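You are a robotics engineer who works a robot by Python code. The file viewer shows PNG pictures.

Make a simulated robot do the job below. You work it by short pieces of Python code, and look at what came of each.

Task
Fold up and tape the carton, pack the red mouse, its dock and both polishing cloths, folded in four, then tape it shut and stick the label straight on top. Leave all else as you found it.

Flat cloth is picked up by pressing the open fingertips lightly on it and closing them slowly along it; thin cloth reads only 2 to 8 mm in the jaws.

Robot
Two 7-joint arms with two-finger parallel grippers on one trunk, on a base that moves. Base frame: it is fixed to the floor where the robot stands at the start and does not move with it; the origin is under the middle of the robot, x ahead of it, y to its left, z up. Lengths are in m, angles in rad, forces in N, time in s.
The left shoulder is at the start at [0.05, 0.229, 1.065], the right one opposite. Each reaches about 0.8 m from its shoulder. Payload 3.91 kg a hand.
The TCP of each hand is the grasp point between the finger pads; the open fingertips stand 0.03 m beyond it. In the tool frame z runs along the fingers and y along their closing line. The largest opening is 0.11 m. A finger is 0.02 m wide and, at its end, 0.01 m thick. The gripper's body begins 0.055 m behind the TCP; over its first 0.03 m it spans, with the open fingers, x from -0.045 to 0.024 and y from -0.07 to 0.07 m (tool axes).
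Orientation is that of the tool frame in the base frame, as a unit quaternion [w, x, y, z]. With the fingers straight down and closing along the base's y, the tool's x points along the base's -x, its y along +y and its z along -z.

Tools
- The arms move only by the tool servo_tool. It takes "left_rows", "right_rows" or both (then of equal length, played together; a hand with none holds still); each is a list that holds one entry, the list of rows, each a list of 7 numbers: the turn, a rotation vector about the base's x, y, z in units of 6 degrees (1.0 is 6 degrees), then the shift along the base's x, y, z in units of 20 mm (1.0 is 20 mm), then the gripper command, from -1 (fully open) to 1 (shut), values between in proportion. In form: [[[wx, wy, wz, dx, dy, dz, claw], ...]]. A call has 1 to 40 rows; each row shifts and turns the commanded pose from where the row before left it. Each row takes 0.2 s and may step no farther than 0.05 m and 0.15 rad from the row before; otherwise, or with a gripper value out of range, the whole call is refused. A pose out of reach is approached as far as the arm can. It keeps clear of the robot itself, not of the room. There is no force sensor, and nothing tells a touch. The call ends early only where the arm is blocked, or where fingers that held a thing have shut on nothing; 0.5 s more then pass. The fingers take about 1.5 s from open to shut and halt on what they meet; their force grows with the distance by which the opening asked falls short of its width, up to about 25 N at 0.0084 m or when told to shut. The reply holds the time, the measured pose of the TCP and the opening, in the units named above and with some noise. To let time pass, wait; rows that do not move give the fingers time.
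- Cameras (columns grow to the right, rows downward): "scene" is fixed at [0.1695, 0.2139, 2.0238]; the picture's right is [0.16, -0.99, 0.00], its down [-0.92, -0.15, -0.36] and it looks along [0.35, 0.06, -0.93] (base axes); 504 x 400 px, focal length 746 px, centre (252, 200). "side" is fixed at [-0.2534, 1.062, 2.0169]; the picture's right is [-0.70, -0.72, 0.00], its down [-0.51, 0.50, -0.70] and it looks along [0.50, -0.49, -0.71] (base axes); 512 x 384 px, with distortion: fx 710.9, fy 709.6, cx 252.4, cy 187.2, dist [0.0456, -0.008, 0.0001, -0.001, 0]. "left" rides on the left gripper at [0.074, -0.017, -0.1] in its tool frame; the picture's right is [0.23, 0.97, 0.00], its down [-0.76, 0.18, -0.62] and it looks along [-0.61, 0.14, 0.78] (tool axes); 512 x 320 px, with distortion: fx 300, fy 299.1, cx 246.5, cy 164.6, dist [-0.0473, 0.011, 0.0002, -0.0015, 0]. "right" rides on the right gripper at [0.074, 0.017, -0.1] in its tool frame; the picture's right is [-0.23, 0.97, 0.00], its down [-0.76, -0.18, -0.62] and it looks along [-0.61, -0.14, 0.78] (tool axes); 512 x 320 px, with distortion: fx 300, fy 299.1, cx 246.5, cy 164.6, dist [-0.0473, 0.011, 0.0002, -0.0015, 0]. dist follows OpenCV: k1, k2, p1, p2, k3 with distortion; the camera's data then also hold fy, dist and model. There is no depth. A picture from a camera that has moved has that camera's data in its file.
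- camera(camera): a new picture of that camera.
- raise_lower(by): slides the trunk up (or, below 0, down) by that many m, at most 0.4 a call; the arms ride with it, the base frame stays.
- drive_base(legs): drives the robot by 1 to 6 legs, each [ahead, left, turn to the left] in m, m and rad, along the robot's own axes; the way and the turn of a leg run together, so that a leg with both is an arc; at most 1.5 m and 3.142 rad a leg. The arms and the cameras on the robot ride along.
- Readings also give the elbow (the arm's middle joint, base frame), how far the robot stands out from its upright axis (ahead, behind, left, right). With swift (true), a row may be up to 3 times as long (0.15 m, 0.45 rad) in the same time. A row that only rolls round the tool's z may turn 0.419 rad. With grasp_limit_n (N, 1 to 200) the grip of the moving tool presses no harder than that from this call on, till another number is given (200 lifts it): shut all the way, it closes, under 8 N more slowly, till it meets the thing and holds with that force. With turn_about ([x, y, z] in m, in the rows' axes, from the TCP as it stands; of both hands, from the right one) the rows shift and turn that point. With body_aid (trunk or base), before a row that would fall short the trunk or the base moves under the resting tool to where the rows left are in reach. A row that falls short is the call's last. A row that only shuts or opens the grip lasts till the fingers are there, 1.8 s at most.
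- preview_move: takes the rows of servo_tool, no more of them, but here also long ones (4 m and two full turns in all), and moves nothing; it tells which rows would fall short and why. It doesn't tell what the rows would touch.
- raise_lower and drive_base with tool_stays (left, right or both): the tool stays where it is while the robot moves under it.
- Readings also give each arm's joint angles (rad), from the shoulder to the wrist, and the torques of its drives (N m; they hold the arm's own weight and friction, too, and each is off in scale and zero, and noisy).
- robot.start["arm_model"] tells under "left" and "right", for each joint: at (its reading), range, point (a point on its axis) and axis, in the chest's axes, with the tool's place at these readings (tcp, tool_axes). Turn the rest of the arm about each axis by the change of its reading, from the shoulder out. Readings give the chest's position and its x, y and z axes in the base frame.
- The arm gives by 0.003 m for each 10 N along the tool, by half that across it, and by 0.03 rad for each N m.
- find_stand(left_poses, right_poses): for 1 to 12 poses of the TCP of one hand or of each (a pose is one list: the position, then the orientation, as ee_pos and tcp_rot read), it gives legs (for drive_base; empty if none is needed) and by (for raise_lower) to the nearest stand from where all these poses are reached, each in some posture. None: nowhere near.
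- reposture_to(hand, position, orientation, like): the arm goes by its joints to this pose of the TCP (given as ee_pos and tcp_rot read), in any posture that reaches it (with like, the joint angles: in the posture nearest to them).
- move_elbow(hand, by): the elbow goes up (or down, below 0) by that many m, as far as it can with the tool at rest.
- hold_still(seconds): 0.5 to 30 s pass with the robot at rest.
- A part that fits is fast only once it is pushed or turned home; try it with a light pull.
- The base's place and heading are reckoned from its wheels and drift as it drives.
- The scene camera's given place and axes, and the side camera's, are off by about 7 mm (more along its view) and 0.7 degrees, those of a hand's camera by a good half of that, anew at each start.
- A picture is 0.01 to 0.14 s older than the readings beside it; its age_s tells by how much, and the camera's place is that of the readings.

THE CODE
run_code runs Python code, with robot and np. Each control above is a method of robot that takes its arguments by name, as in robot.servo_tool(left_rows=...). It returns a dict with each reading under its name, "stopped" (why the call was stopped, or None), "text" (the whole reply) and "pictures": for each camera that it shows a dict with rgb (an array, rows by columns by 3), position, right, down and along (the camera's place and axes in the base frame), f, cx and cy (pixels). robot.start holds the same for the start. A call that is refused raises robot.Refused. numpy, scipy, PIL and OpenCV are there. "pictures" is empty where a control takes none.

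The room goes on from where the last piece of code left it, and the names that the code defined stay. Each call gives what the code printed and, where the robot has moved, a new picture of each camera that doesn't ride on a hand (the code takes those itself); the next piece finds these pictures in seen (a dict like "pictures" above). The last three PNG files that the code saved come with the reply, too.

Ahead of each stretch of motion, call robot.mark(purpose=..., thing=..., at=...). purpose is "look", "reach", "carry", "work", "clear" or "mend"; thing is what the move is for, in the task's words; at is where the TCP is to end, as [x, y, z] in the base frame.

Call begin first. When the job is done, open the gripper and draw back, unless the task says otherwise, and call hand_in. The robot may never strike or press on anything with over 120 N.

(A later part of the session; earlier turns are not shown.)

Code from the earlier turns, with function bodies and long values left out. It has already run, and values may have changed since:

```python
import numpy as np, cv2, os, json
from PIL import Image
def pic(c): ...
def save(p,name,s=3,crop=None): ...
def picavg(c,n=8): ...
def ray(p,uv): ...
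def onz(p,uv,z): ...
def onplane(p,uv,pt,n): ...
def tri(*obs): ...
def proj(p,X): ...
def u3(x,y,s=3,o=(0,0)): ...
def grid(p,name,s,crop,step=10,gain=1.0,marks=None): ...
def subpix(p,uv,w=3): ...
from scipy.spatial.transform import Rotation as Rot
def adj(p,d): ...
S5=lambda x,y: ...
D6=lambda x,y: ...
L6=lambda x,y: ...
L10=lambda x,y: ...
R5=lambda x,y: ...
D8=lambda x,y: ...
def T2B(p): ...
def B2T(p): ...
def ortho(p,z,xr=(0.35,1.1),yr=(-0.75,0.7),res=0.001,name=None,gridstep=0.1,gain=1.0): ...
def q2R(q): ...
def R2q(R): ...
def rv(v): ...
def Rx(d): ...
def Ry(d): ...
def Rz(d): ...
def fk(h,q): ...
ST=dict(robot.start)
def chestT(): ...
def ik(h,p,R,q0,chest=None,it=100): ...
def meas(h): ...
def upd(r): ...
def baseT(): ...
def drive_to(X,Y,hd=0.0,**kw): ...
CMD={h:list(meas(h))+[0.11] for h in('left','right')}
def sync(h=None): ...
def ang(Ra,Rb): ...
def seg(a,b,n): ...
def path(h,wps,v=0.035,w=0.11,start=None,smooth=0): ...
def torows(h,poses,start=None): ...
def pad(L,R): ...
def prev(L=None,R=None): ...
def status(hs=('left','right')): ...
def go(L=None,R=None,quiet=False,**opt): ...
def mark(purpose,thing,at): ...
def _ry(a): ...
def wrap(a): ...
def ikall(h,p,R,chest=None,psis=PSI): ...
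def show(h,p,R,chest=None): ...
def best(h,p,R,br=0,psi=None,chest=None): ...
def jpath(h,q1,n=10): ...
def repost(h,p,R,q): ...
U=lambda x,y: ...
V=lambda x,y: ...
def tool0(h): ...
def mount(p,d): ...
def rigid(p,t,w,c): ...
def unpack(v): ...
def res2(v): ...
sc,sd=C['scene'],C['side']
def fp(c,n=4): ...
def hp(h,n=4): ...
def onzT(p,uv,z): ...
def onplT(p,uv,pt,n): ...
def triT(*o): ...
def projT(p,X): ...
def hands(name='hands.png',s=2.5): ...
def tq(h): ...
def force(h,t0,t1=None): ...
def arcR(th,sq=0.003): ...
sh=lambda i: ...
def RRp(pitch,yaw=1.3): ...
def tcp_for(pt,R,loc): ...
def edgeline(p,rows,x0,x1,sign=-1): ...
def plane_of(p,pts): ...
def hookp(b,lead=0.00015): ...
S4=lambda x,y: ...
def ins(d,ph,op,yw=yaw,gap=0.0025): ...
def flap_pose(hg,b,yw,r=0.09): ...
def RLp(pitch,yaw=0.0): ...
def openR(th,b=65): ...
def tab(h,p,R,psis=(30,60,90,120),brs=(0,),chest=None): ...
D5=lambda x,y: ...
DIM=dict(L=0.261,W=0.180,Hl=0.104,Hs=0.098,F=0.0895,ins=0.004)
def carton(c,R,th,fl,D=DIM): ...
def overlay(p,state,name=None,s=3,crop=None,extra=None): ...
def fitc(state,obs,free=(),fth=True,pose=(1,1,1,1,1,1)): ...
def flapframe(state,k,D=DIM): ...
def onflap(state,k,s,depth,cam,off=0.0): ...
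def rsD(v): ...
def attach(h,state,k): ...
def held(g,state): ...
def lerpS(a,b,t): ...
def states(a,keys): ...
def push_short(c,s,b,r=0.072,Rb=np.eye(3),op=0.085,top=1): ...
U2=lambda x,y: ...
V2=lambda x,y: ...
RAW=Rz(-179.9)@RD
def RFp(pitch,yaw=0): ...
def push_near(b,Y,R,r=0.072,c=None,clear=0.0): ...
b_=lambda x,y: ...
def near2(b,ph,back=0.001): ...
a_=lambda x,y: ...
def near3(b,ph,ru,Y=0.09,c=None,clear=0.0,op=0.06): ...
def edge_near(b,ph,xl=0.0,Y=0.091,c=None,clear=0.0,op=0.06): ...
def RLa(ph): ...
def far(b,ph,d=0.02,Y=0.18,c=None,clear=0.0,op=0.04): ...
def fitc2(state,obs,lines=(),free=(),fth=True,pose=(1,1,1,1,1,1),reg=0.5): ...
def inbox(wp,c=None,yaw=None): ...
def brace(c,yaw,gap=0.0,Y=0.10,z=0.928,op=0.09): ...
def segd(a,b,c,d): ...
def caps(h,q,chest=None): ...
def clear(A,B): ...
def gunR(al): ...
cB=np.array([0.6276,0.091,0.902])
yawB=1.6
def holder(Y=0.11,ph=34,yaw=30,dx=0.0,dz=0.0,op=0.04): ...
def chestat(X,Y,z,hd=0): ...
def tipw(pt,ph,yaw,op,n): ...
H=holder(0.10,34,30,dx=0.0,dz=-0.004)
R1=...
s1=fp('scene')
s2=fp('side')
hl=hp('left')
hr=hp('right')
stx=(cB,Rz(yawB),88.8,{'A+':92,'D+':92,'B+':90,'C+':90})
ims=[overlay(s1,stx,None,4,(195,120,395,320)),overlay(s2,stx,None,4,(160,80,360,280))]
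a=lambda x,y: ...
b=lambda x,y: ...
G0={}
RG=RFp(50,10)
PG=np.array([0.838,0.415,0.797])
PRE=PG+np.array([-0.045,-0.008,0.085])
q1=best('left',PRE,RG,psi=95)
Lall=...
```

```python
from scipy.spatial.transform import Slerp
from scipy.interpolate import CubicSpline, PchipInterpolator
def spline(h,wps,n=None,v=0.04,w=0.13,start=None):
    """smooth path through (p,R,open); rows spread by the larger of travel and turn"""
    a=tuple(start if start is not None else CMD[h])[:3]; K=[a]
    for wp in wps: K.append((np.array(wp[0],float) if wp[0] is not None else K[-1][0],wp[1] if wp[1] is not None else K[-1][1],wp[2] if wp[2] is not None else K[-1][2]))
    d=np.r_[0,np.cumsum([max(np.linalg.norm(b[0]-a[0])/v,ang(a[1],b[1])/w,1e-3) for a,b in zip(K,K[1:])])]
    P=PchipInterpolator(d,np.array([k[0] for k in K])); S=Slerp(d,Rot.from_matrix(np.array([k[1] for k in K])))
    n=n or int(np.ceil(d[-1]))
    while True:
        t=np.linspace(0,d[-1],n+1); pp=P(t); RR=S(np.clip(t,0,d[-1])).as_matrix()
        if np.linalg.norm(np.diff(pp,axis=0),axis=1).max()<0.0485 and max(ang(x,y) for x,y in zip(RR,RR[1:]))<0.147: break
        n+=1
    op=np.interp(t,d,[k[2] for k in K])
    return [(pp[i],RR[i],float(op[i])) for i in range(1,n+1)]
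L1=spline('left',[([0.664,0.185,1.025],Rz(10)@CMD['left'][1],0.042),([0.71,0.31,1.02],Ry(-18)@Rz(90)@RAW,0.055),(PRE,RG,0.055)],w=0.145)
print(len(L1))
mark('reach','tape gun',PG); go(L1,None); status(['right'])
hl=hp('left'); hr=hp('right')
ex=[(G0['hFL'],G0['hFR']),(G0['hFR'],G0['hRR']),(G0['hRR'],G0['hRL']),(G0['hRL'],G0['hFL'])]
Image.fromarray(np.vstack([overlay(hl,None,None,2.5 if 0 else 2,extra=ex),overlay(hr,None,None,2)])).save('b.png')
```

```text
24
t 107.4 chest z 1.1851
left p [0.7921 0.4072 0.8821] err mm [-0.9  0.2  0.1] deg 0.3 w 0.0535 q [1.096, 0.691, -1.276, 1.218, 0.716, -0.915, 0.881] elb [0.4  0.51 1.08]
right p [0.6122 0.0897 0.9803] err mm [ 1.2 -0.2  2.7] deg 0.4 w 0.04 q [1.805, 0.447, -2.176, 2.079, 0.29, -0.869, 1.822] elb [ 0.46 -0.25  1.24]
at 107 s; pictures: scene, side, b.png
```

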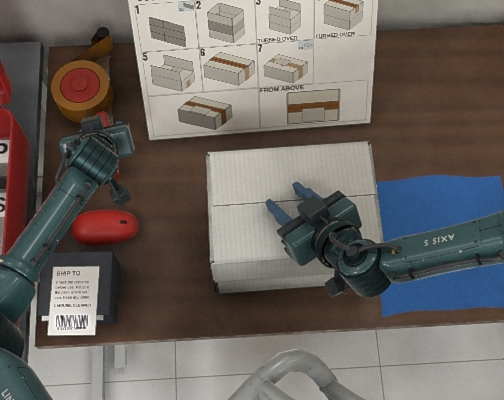

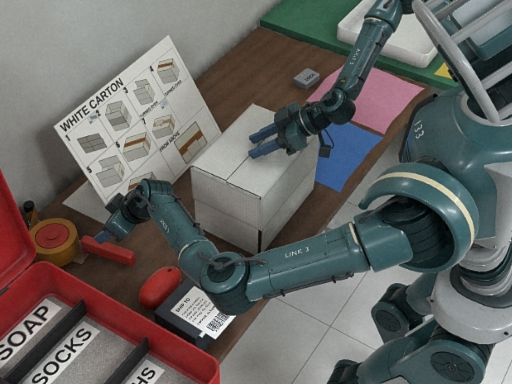

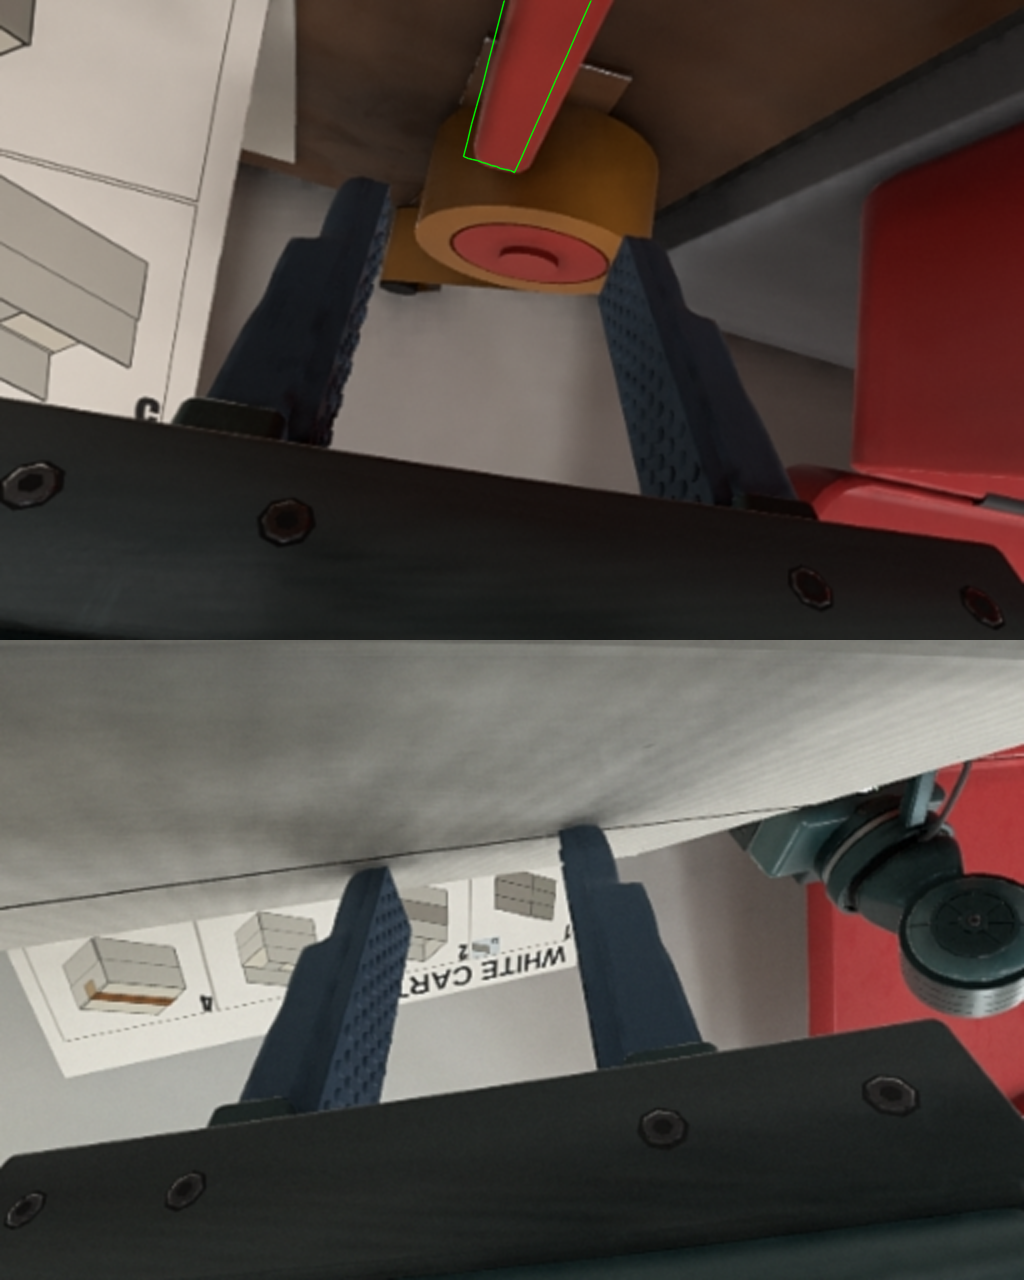

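```python
pf=onzT(hl,U2(501,168),0.8045); pr_=onzT(hl,U2(560,2),0.8045); print(pf,pr_,np.degrees(np.arctan2(*(pf-pr_)[1::-1])))
print(onzT(hl,U2(510,2),0.8045),onzT(hl,U2(610,2),0.8045))
dh=(pf-pr_); yh=pr_[1]+dh[1]*(0.838-pr_[0])/dh[0]; print(yh)
PG=np.array([0.838,yh,0.7975])
L1=spline('left',[(PG+[-0.012,-0.002,0.03],RG,0.052),(PG,RG,0.05)],v=0.025)
mark('reach','tape gun',PG); go(L1,None)
hl=hp('left'); s2=fp('side')
Image.fromarray(np.vstack([overlay(hl,None,None,2)])).save('b.png'); save(s2,'a.png',5,(10,160,210,320))
```

```text
[0.8786 0.4275 0.8045] [0.7931 0.4103 0.8045] 11.368487215263523
[0.7991 0.4001 0.8045] [0.7872 0.4202 0.8045]
0.4193662375654152
t 108.8 chest z 1.1858
left p [0.8372 0.4195 0.7984] err mm [-0.8  0.2  0.9] deg 0.3 w 0.0506 q [1.072, 0.387, -1.285, 0.569, 0.864, -0.595, 0.581] elb [0.44 0.43 1.05]
at 109 s; pictures: scene, side, b.png, a.png
```

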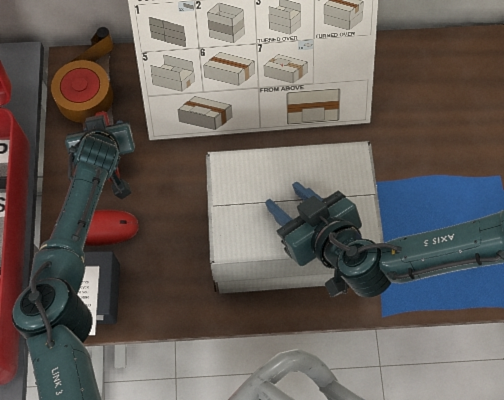

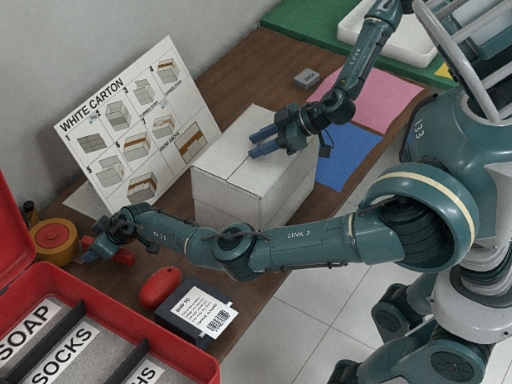

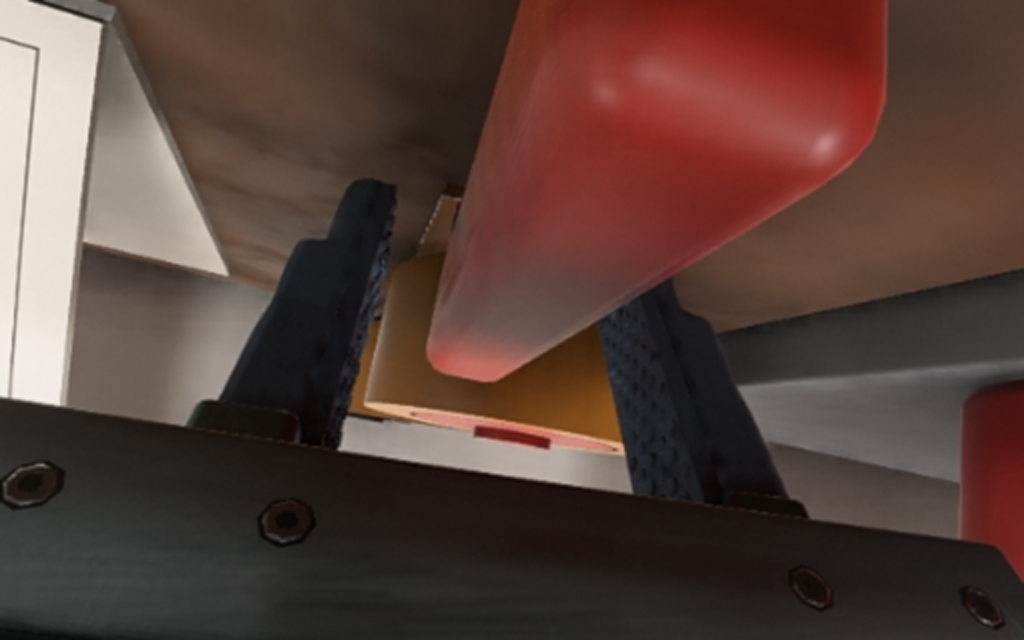

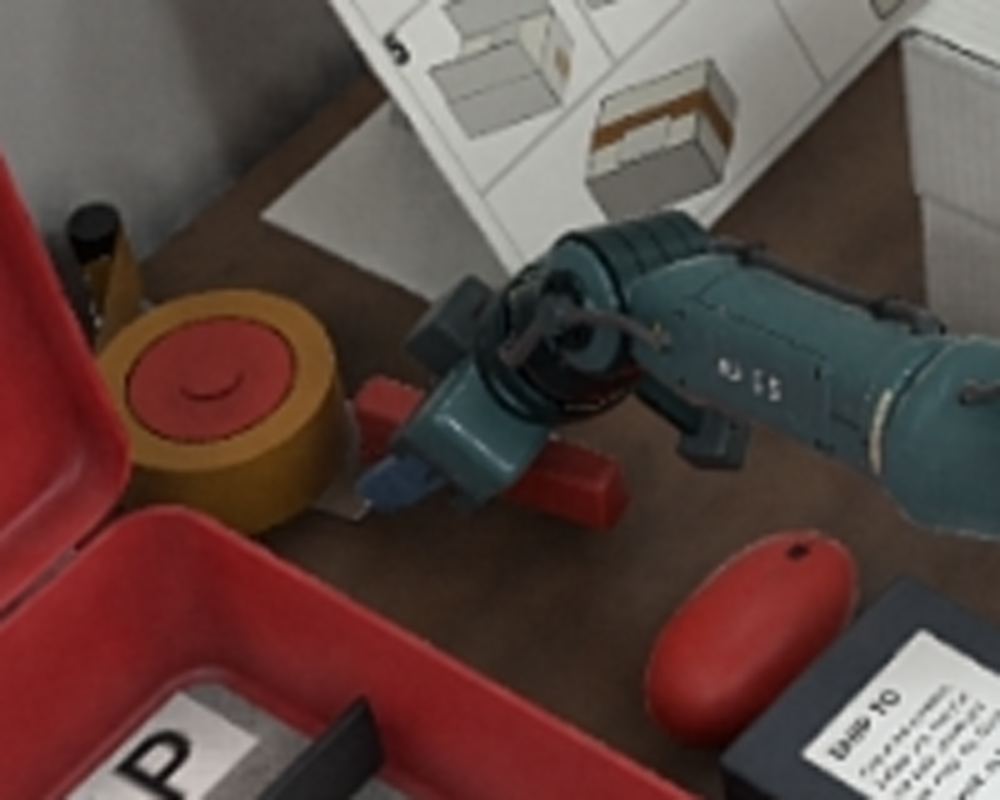

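```python
go([(PG,RG,0.0)],None)
g0=hp('left'); t0=tq('left')
mark('carry','tape gun',PG+[-0.05,0,0.10])
go(spline('left',[(PG+[-0.002,0,0.02],RG,0.0),(PG+[-0.03,0,0.08],RG,0.0)],v=0.022),None)
g1=hp('left'); s2=fp('side')
Image.fromarray(np.vstack([overlay(g0,None,None,2),overlay(g1,None,None,2)])).save('b.png'); save(s2,'a.png',5,(10,140,210,300))
```

```text
t 109.7 chest z 1.1858
left p [0.8366 0.4191 0.7985] err mm [-1.4 -0.2  1. ] deg 0.2 w 0.022 q [1.07, 0.391, -1.286, 0.579, 0.852, -0.597, 0.593] elb [0.44 0.43 1.05]
t 111.0 chest z 1.1857
left p [0.8061 0.4192 0.8776] err mm [-1.9 -0.2  0.1] deg 0.5 w 0.022 q [1.127, 0.658, -1.306, 1.105, 0.78, -0.866, 0.81] elb [0.41 0.5  1.08]
at 111 s; pictures: scene, side, b.png, a.png
```

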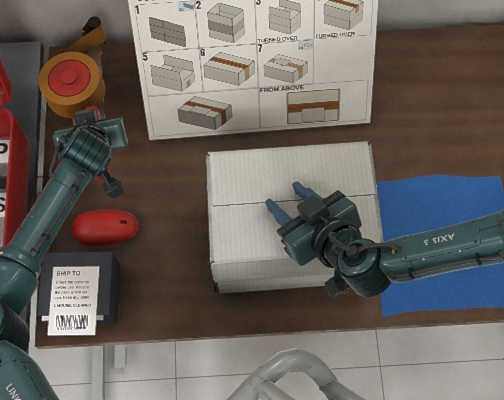

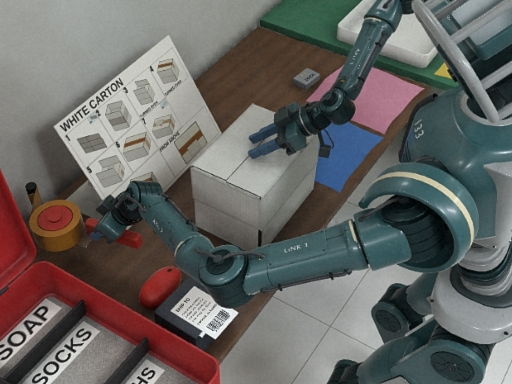

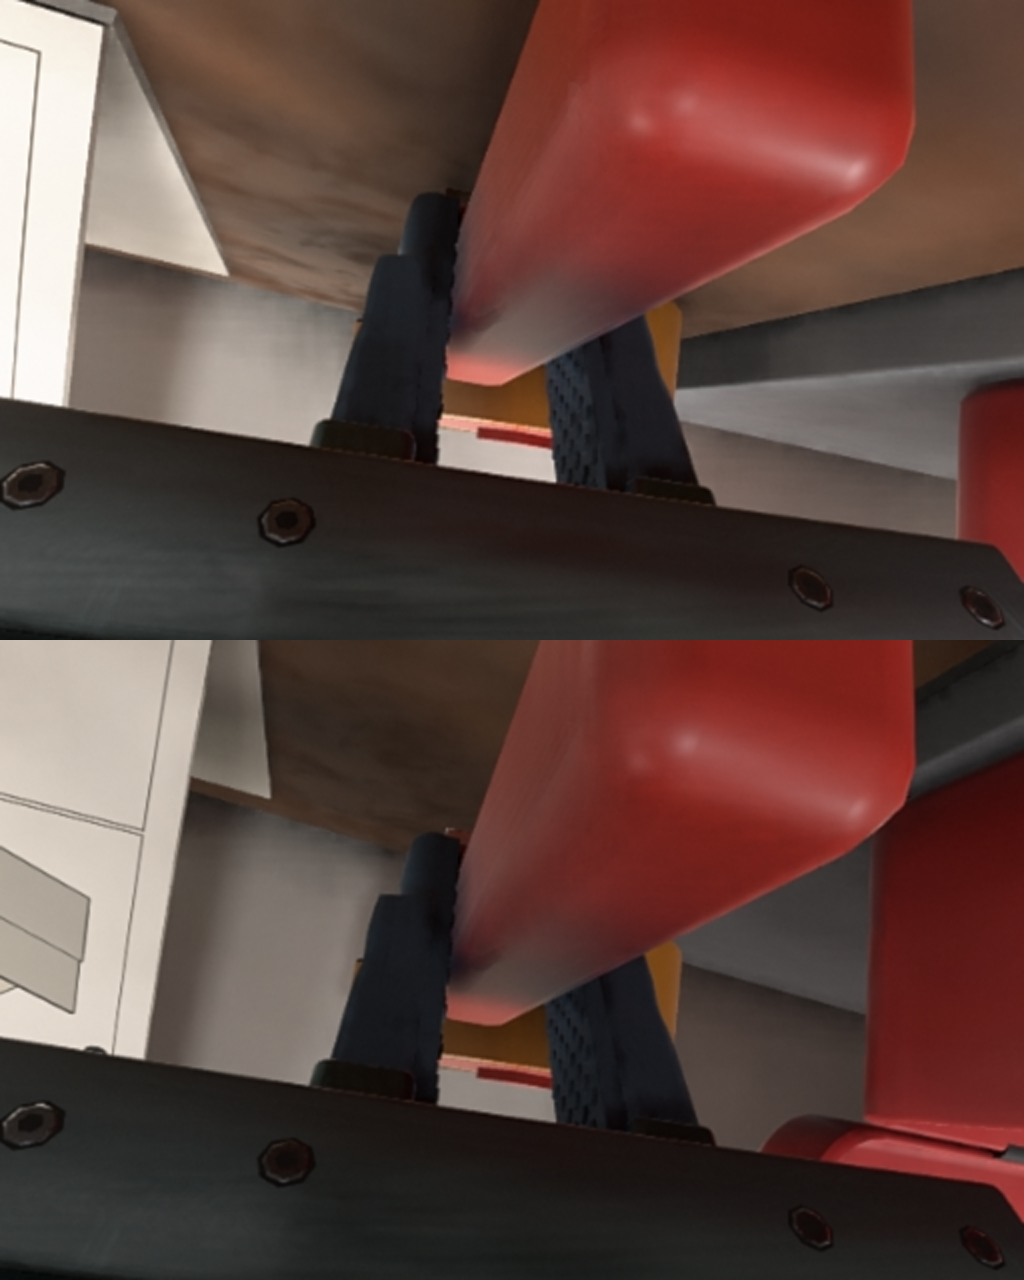

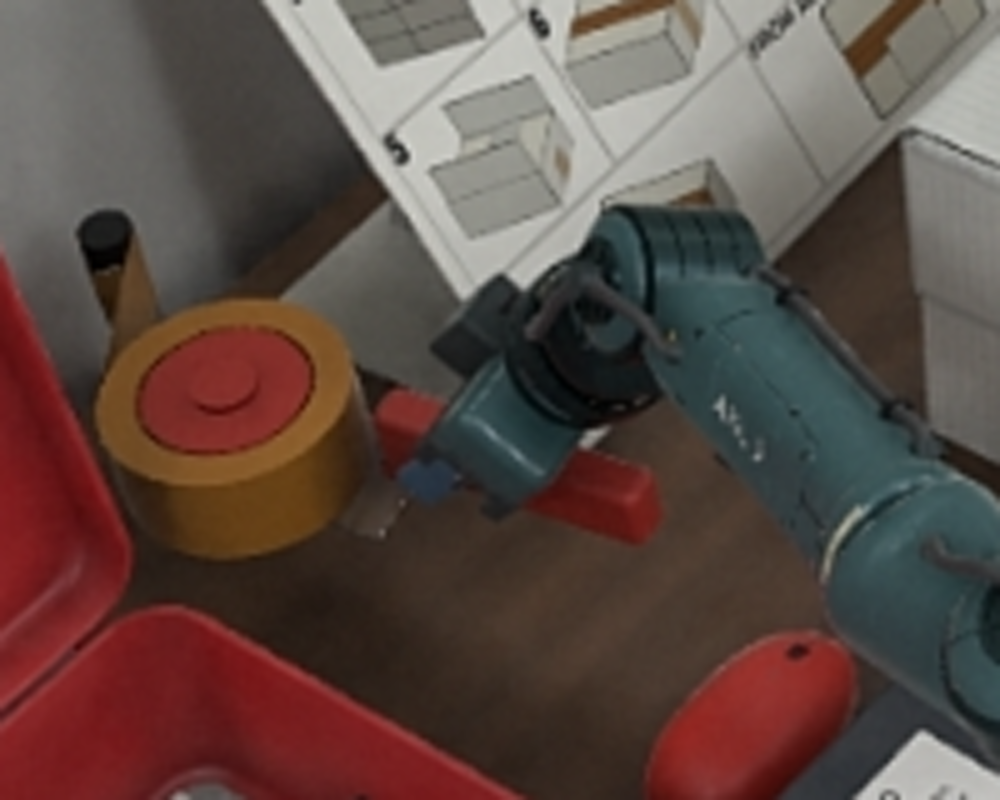

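```python
GUNHOME=(np.array([0.8366,0.4191,0.7985]),RG)
ROL=np.array([0.2104,0.005,-0.008]); RGG=RG.copy()
def gunpose(ro,al,yaw=None,lean=0):
    G=Rz(yawB if yaw is None else yaw)@Ry(lean)@gunR(al); return (np.array(ro,float)-G@ROL,G@RGG,0.0)
def roller(w): return w[0]+w[1]@RGG.T@ROL
V1=gunpose([0.655,0.265,0.99],62)
mid=Slerp([0,1],Rot.from_matrix([RG,V1[1]]))([0.15,0.55]).as_matrix()
L1=spline('left',[([0.75,0.425,0.98],mid[0],0),([0.68,0.41,1.14],mid[1],0),V1],w=0.13)
q=np.array(ST['left_joint angles'])
for w in L1[::2]+[L1[-1]]:
    q,e,el=ik('left',w[0],w[1],q); print(np.round(w[0],3),'roller',np.round(roller(w),3),np.round(q,2),np.round(el,2))
prev(L1,None)
```

```text
[0.788 0.422 0.912] roller [0.998 0.409 0.908] [ 1.16  0.77 -1.33  1.3   0.73 -0.92  0.79] [0.39 0.53 1.09]
[0.754 0.425 0.973] roller [0.959 0.376 0.972] [ 1.23  0.93 -1.35  1.59  0.7  -1.01  0.66] [0.37 0.56 1.12]
[0.732 0.424 1.021] roller [0.925 0.34  1.016] [ 1.31  1.03 -1.37  1.76  0.7  -1.04  0.48] [0.35 0.58 1.14]
[0.713 0.421 1.066] roller [0.889 0.307 1.051] [ 1.4   1.11 -1.38  1.88  0.72 -1.05  0.25] [0.33 0.59 1.16]
[0.698 0.417 1.104] roller [0.853 0.277 1.074] [ 1.48  1.18 -1.39  1.96  0.77 -1.04  0.  ] [0.31 0.6  1.18]
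[0.686 0.413 1.131] roller [0.816 0.255 1.081] [ 1.54  1.23 -1.39  2.02  0.83 -0.99 -0.26] [0.3  0.61 1.18]
[0.676 0.408 1.145] roller [0.779 0.24  1.07 ] [ 1.57  1.28 -1.4   2.05  0.88 -0.92 -0.53] [0.28 0.62 1.19]
[0.666 0.401 1.155] roller [0.744 0.233 1.055] [ 1.61  1.31 -1.42  2.08  0.96 -0.86 -0.82] [0.27 0.62 1.19]
[0.658 0.393 1.164] roller [0.711 0.234 1.037] [ 1.65  1.34 -1.43  2.08  1.07 -0.81 -1.13] [0.27 0.62 1.2 ]
[0.651 0.384 1.17 ] roller [0.684 0.242 1.018] [ 1.68  1.35 -1.44  2.08  1.19 -0.79 -1.46] [0.26 0.62 1.2 ]
[0.646 0.373 1.173] roller [0.663 0.256 0.999] [ 1.71  1.34 -1.44  2.07  1.32 -0.79 -1.79] [0.26 0.62 1.2 ]
[0.644 0.368 1.173] roller [0.655 0.265 0.99 ] [ 1.72  1.33 -1.45  2.05  1.38 -0.8  -1.95] [0.27 0.62 1.2 ]
every row is in reach
at 111 s; pictures: scene, side
```

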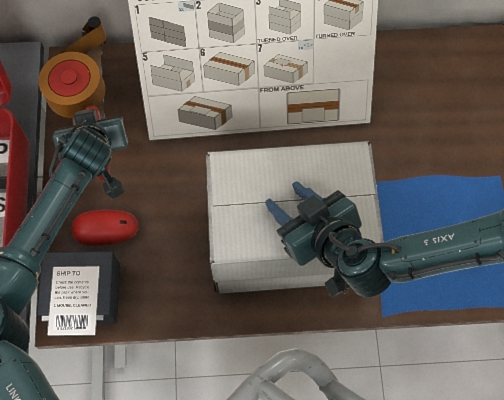

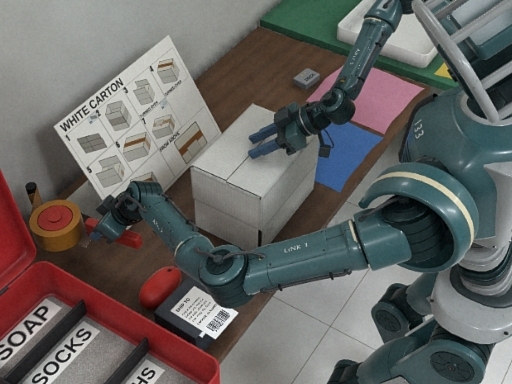

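```python
mid=Slerp([0,1],Rot.from_matrix([RG,V1[1]]))([0.07,0.5]).as_matrix()
L1=spline('left',[([0.715,0.425,0.99],mid[0],0),([0.665,0.41,1.13],mid[1],0),V1],w=0.13)
print(np.round([roller(w) for w in L1[:12]],3))
mark('carry','tape gun',V1[0]); go(L1,None)
hr=hp('right'); s1=picavg('scene'); s2=fp('side'); hl=hp('left')
save(np.ascontiguousarray(hr['rgb'][::-1,::-1]),'b.png',2.5); save(s2,'a.png',4,(100,60,350,280))
```

```text
[[0.988 0.419 0.906]
 [0.958 0.414 0.94 ]
 [0.935 0.407 0.97 ]
 [0.921 0.397 0.994]
 [0.909 0.379 1.015]
 [0.897 0.36  1.034]
 [0.884 0.341 1.05 ]
 [0.871 0.323 1.063]
 [0.857 0.306 1.073]
 [0.842 0.29  1.079]
 [0.827 0.276 1.083]
 [0.812 0.264 1.083]]
t 116.3 chest z 1.1851
left p [0.6431 0.3681 1.1737] err mm [-1.1  0.2  0.3] deg 0.4 w 0.022 q [1.641, 1.326, -1.356, 2.056, 1.377, -0.82, -1.962] elb [0.27 0.62 1.2 ]
at 116 s; pictures: scene, side, b.png, a.png
```

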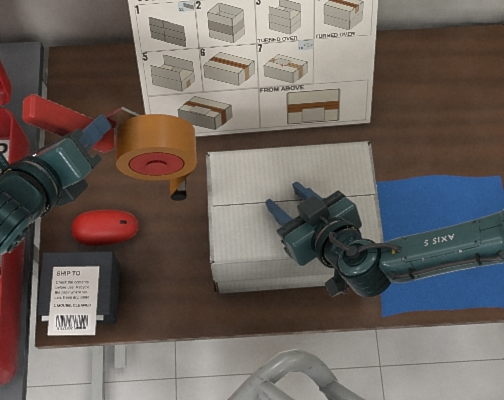

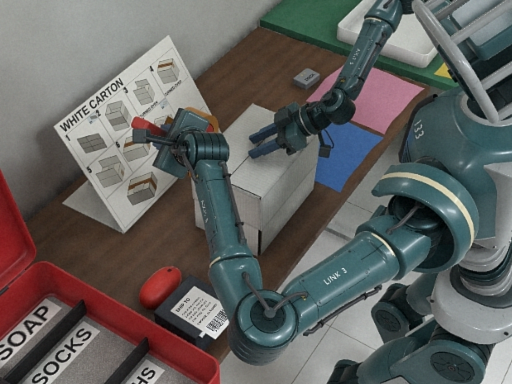

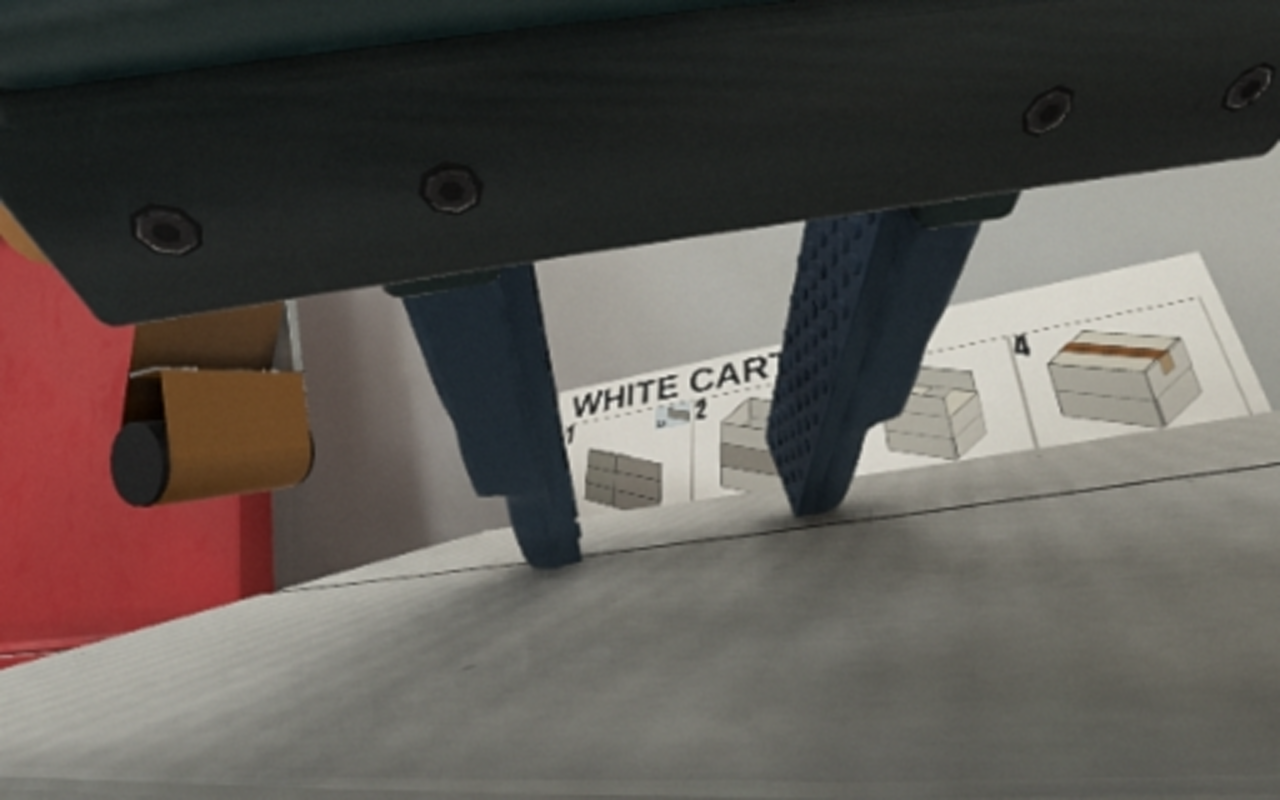

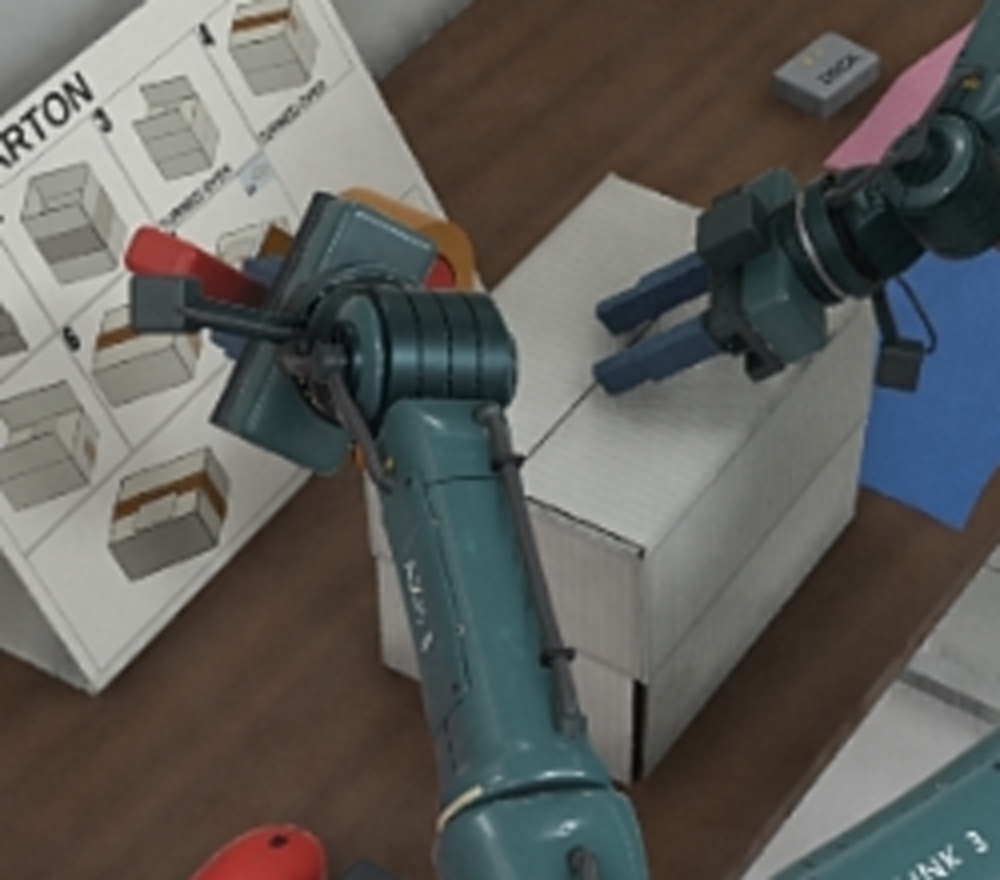

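```python
hrs=[hp('right') for _ in range(6)]; hr=dict(hrs[0]); hr['rgb']=np.mean([h['rgb'] for h in hrs],0).astype(np.uint8)
im=np.ascontiguousarray(hr['rgb'][::-1,::-1])
g=lambda im,gam=0.6:(255*(im/255.)**gam).astype(np.uint8)
save(g(im),'b.png',10,(30,105,140,215))
s1=fp('scene'); s1['rgb']=picavg('scene')['rgb']
save(g(s1['rgb']),'a.png',9,(100,100,215,215))
```

```text
at 116 s; pictures: b.png, a.png
```

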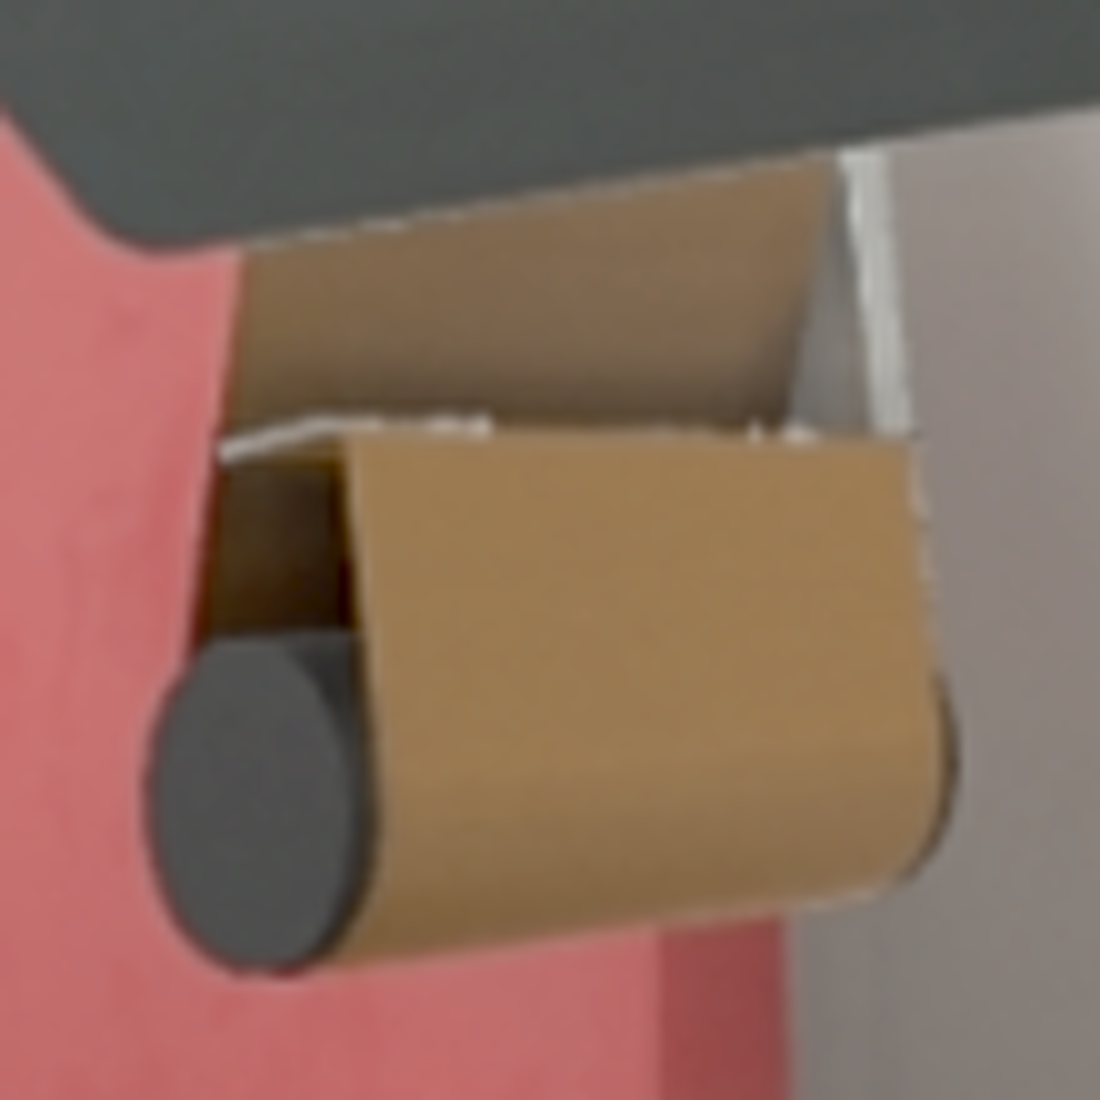

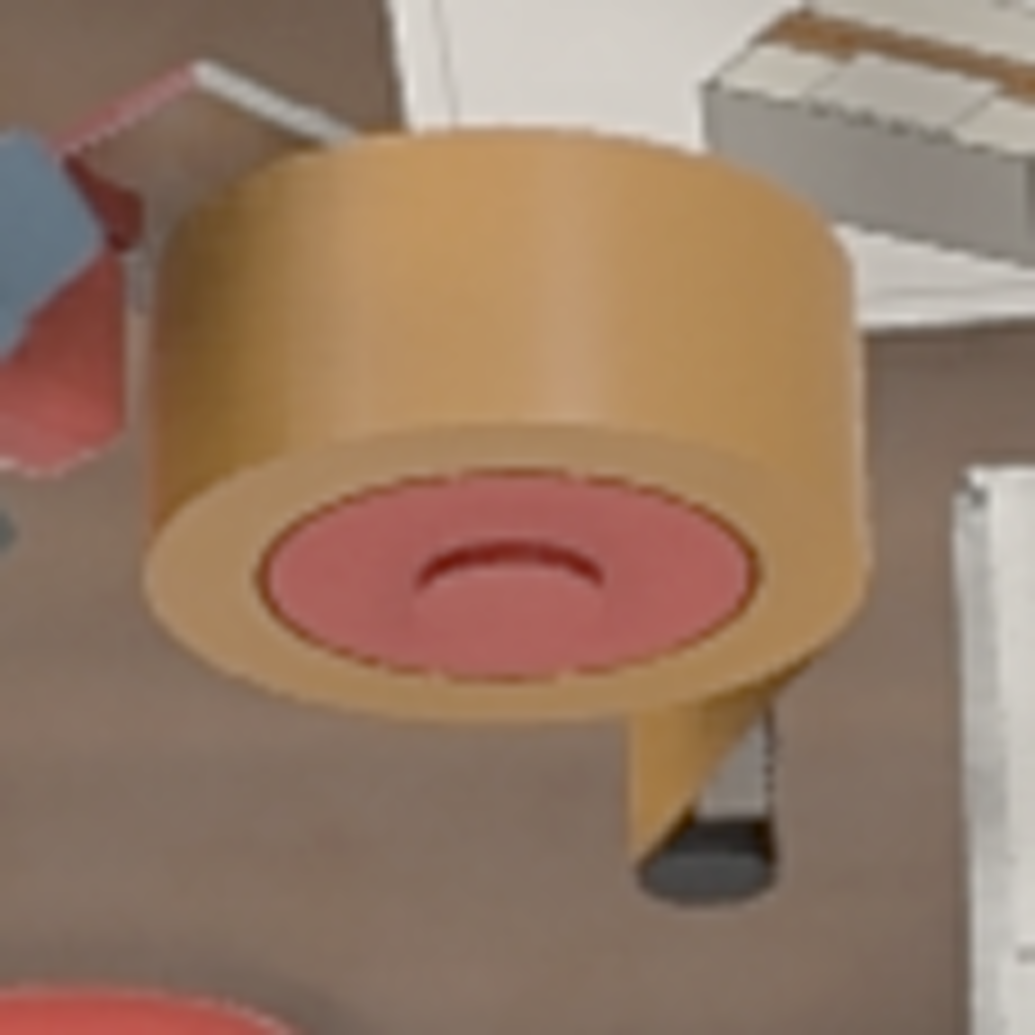

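```python
def fl_(x,y,s=10,o=(30,105)):
    u=u3(x,y,s,o); return (511-u[0],319-u[1])
pL,RL_=meas('left')[:2]; Gm=RL_@RGG.T
tog=lambda X:Gm.T@(np.array(X)-pL)
rc,e=triT((hr,fl_(250,808)),(s1,u3(707,875,9,(100,100)))); print('roller face',rc,e,tog(rc))
def onface(p,uv,off=0): return tog(onplT(p,uv,rc+Gm[:,2]*off,Gm[:,2]))
for k,xy,off in(('top',(245,640),0),('bottom',(262,975),0),('lead',(148,790),0),('trail',(350,810),0),('blade tip',(330,425),0),('blade root',(222,455),0),('tab end',(345,440),-0.002),('run',(243,255),-0.002)):
    print(k,np.round(onface(hr,fl_(*xy),off)-tog(rc),4))
print('roll',onface(s1,u3(508,573,9,(100,100)))-tog(rc), onface(s1,u3(145,578,9,(100,100)))-tog(rc))
for off in(-0.046,-0.048,-0.05,-0.052): print(off,np.round(onface(hr,fl_(912,445),off)-tog(rc),4))
print('scene blade tip',onface(s1,u3(772,815,9,(100,100)))-tog(rc),onface(s1,u3(700,815,9,(100,100)))-tog(rc))
```

```text
roller face [0.6261 0.2633 0.9959] [0.0007 0.0007] [0.2059 0.0092 0.0198]
top [-0.0088  0.0085  0.    ]
bottom [ 0.0102 -0.0055 -0.    ]
lead [-0.0077 -0.0075  0.    ]
trail [0.0073 0.01   0.    ]
blade tip [-0.0142  0.0256  0.    ]
blade root [-0.0204  0.015   0.    ]
tab end [-0.0144  0.0238 -0.002 ]
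run [-0.0319  0.0236 -0.002 ]
roll [-0.1185  0.0419 -0.    ] [-0.1491 -0.0017  0.    ]
-0.046 [-0.0109  0.0278 -0.046 ]
-0.048 [-0.0124  0.0261 -0.048 ]
-0.05 [-0.0139  0.0244 -0.05  ]
-0.052 [-0.0153  0.0227 -0.052 ]
scene blade tip [-0.0143  0.0216 -0.    ] [-0.0215  0.0123 -0.    ]
at 116 s; pictures: none, as the robot has not moved
```

```python
ROL=np.array([0.2065,0.0085,-0.006]); RR_=0.0115
def gunpts(w):
    G=w[1]@RGG.T; ro=roller(w); t=np.linspace(0,2*np.pi,24,endpoint=False); P=[]
    for z in(-0.026,0,0.028):
        P+=[[-0.117+0.055*np.cos(a),0.04+0.055*np.sin(a),z] for a in t]+[[RR_*np.cos(a),RR_*np.sin(a),z] for a in t[::2]]+[[-0.014,0.0245,z]]
    P+=[[x,y,-0.028] for x in np.linspace(-0.19,0,12) for y in(-0.018,0.035)]
    P+=[[x,-0.003+(x+0.17)*0.176+y,z] for x in np.linspace(-0.295,-0.17,8) for y in(-0.012,0.012) for z in(-0.015,0.015)]
    return np.array(P)@G.T+ro
def boxd(P,p,R,lo,hi):
    L=(P-p)@R; return np.linalg.norm(np.maximum(0,np.maximum(np.array(lo)-L,L-np.array(hi))),axis=1).min()
def handd(P,w):
    o=w[2]/2+0.016
    return min(boxd(P,w[0],w[1],[-0.026,-0.072,-0.115],[0.026,0.072,-0.052]),boxd(P,w[0],w[1],[-0.047,-0.018,-0.1],[0,0.018,-0.052]),boxd(P,w[0],w[1],[-0.011,-o,-0.055],[0.011,o,0.03]),boxd(P,w[0],w[1],[-0.045,-0.045,-0.22],[0.045,0.045,-0.11]))
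def bp(x,y,z): return cB*[1,1,0]+Rz(yawB)@np.array([x,y,0])+[0,0,z]
HL=DIM['L']/2+0.0016
ch=chestat(0.128,-0.035,1.185,0)
H=tuple(CMD['right']); o=ikall('right',H[0],H[1],ch,np.radians([60])); k=o[o[:,1]==0][0]; A=caps('right',k[2:9],ch); print('right',np.round(k,2))
seq=[(85,bp(0.02,0.0,1.10)),(100,bp(0.01,-0.12,1.06)),(110,bp(0,-HL-0.03,0.97)),(110,bp(0,-HL-RR_,0.915)),(110,bp(0,-HL-RR_,0.955)),(105,bp(0,-HL,0.968)),(100,bp(0,-HL+0.012,0.968)),(95,bp(0,-HL+0.03,0.968)),(85,bp(0,-0.05,0.968)),(70,bp(0,0.03,0.968)),(45,bp(0,HL,0.968)),(35,bp(0,HL+RR_,0.955)),(35,bp(0,HL+RR_,0.88)),(70,bp(0,HL+0.02,0.88))]
for al,ro in seq:
    w=gunpose(ro,al); o=ikall('left',w[0],w[1],ch,np.radians([70,90,110])); o=o[o[:,1]==0]
    print(al,np.round(ro,3),'m',np.round(o[:,9],2),np.round(o[1,2:9],2),'arms',[float(clear(A,caps('left',l[2:9],ch))[0]) for l in o],'gun-hand %.3f'%handd(gunpts(w),H))
```

```text
right [60.    0.    0.87  0.09 -1.2   1.78  0.17 -1.26  0.85  0.49  0.42 -0.27  0.99]
85 [0.648 0.092 1.1  ] m [0.29 0.55 0.55] [ 2.04  0.77 -1.34  1.85  1.33 -1.45 -1.88] arms [0.213, 0.213, 0.213] gun-hand 0.049
100 [ 0.641 -0.029  1.06 ] m [-0.07  0.09  0.3 ] [ 1.74  0.09 -1.09  1.62  0.83 -1.92 -1.91] arms [0.082, 0.141, 0.16] gun-hand 0.023
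110 [ 0.632 -0.071  0.97 ] m [-0.04  0.06  0.22] [ 1.58 -0.16 -1.25  1.48  0.6  -1.95 -1.91] arms [-0.005, 0.047, 0.091] gun-hand 0.058
110 [ 0.632 -0.053  0.915] m [-0.    0.1   0.26] [ 1.49 -0.07 -1.34  1.59  0.57 -1.91 -1.83] arms [-0.027, 0.017, 0.055] gun-hand 0.066
110 [ 0.632 -0.053  0.955] m [-0.05  0.06  0.23] [ 1.55 -0.09 -1.27  1.56  0.61 -1.95 -1.88] arms [-0.006, 0.042, 0.084] gun-hand 0.049
105 [ 0.631 -0.041  0.968] m [-0.05  0.08  0.27] [ 1.58  0.03 -1.24  1.68  0.68 -1.93 -1.82] arms [0.021, 0.066, 0.092] gun-hand 0.033
100 [ 0.631 -0.029  0.968] m [-0.02  0.14  0.35] [ 1.59  0.15 -1.23  1.8   0.75 -1.87 -1.75] arms [0.042, 0.08, 0.08] gun-hand 0.022
95 [ 0.63  -0.011  0.968] m [0.03 0.22 0.45] [ 1.6   0.31 -1.23  1.92  0.81 -1.79 -1.69] arms [0.068, 0.068, 0.068] gun-hand 0.009
85 [0.629 0.041 0.968] m [0.27 0.39 0.39] [ 1.67  0.71 -1.3   2.13  0.97 -1.5  -1.61] arms [0.076, 0.076, 0.076] gun-hand 0.000
70 [0.627 0.121 0.968] m [ 0.31  0.31 -0.09] [ 2.2   1.26 -1.97  2.21  1.2  -0.82 -1.7 ] arms [0.129, 0.129, 0.129] gun-hand 0.000
45 [0.624 0.223 0.968] m [ 0.21 -1.46 -1.95] [-2.61  1.4   2.46  1.85  2.72 -0.44  3.07] arms [0.239, 0.239, 0.239] gun-hand 0.075
35 [0.624 0.235 0.955] m [-0.12 -1.02 -0.14] [-2.18  1.48  1.91  1.69  3.06 -0.57  2.74] arms [0.261, 0.261, 0.261] gun-hand 0.087
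35 [0.624 0.235 0.88 ] m [ 0.04 -0.25 -0.47] [-0.46  1.49  0.08  1.6   3.12 -0.57  2.54] arms [0.249, 0.249, 0.249] gun-hand 0.105
70 [0.623 0.243 0.88 ] m [ 0.44 -1.97 -0.42] [-3.13  1.45  3.02  2.08  1.39 -0.46 -2.21] arms [0.174, 0.174, 0.174] gun-hand 0.060
at 116 s; pictures: none, as the robot has not moved
```

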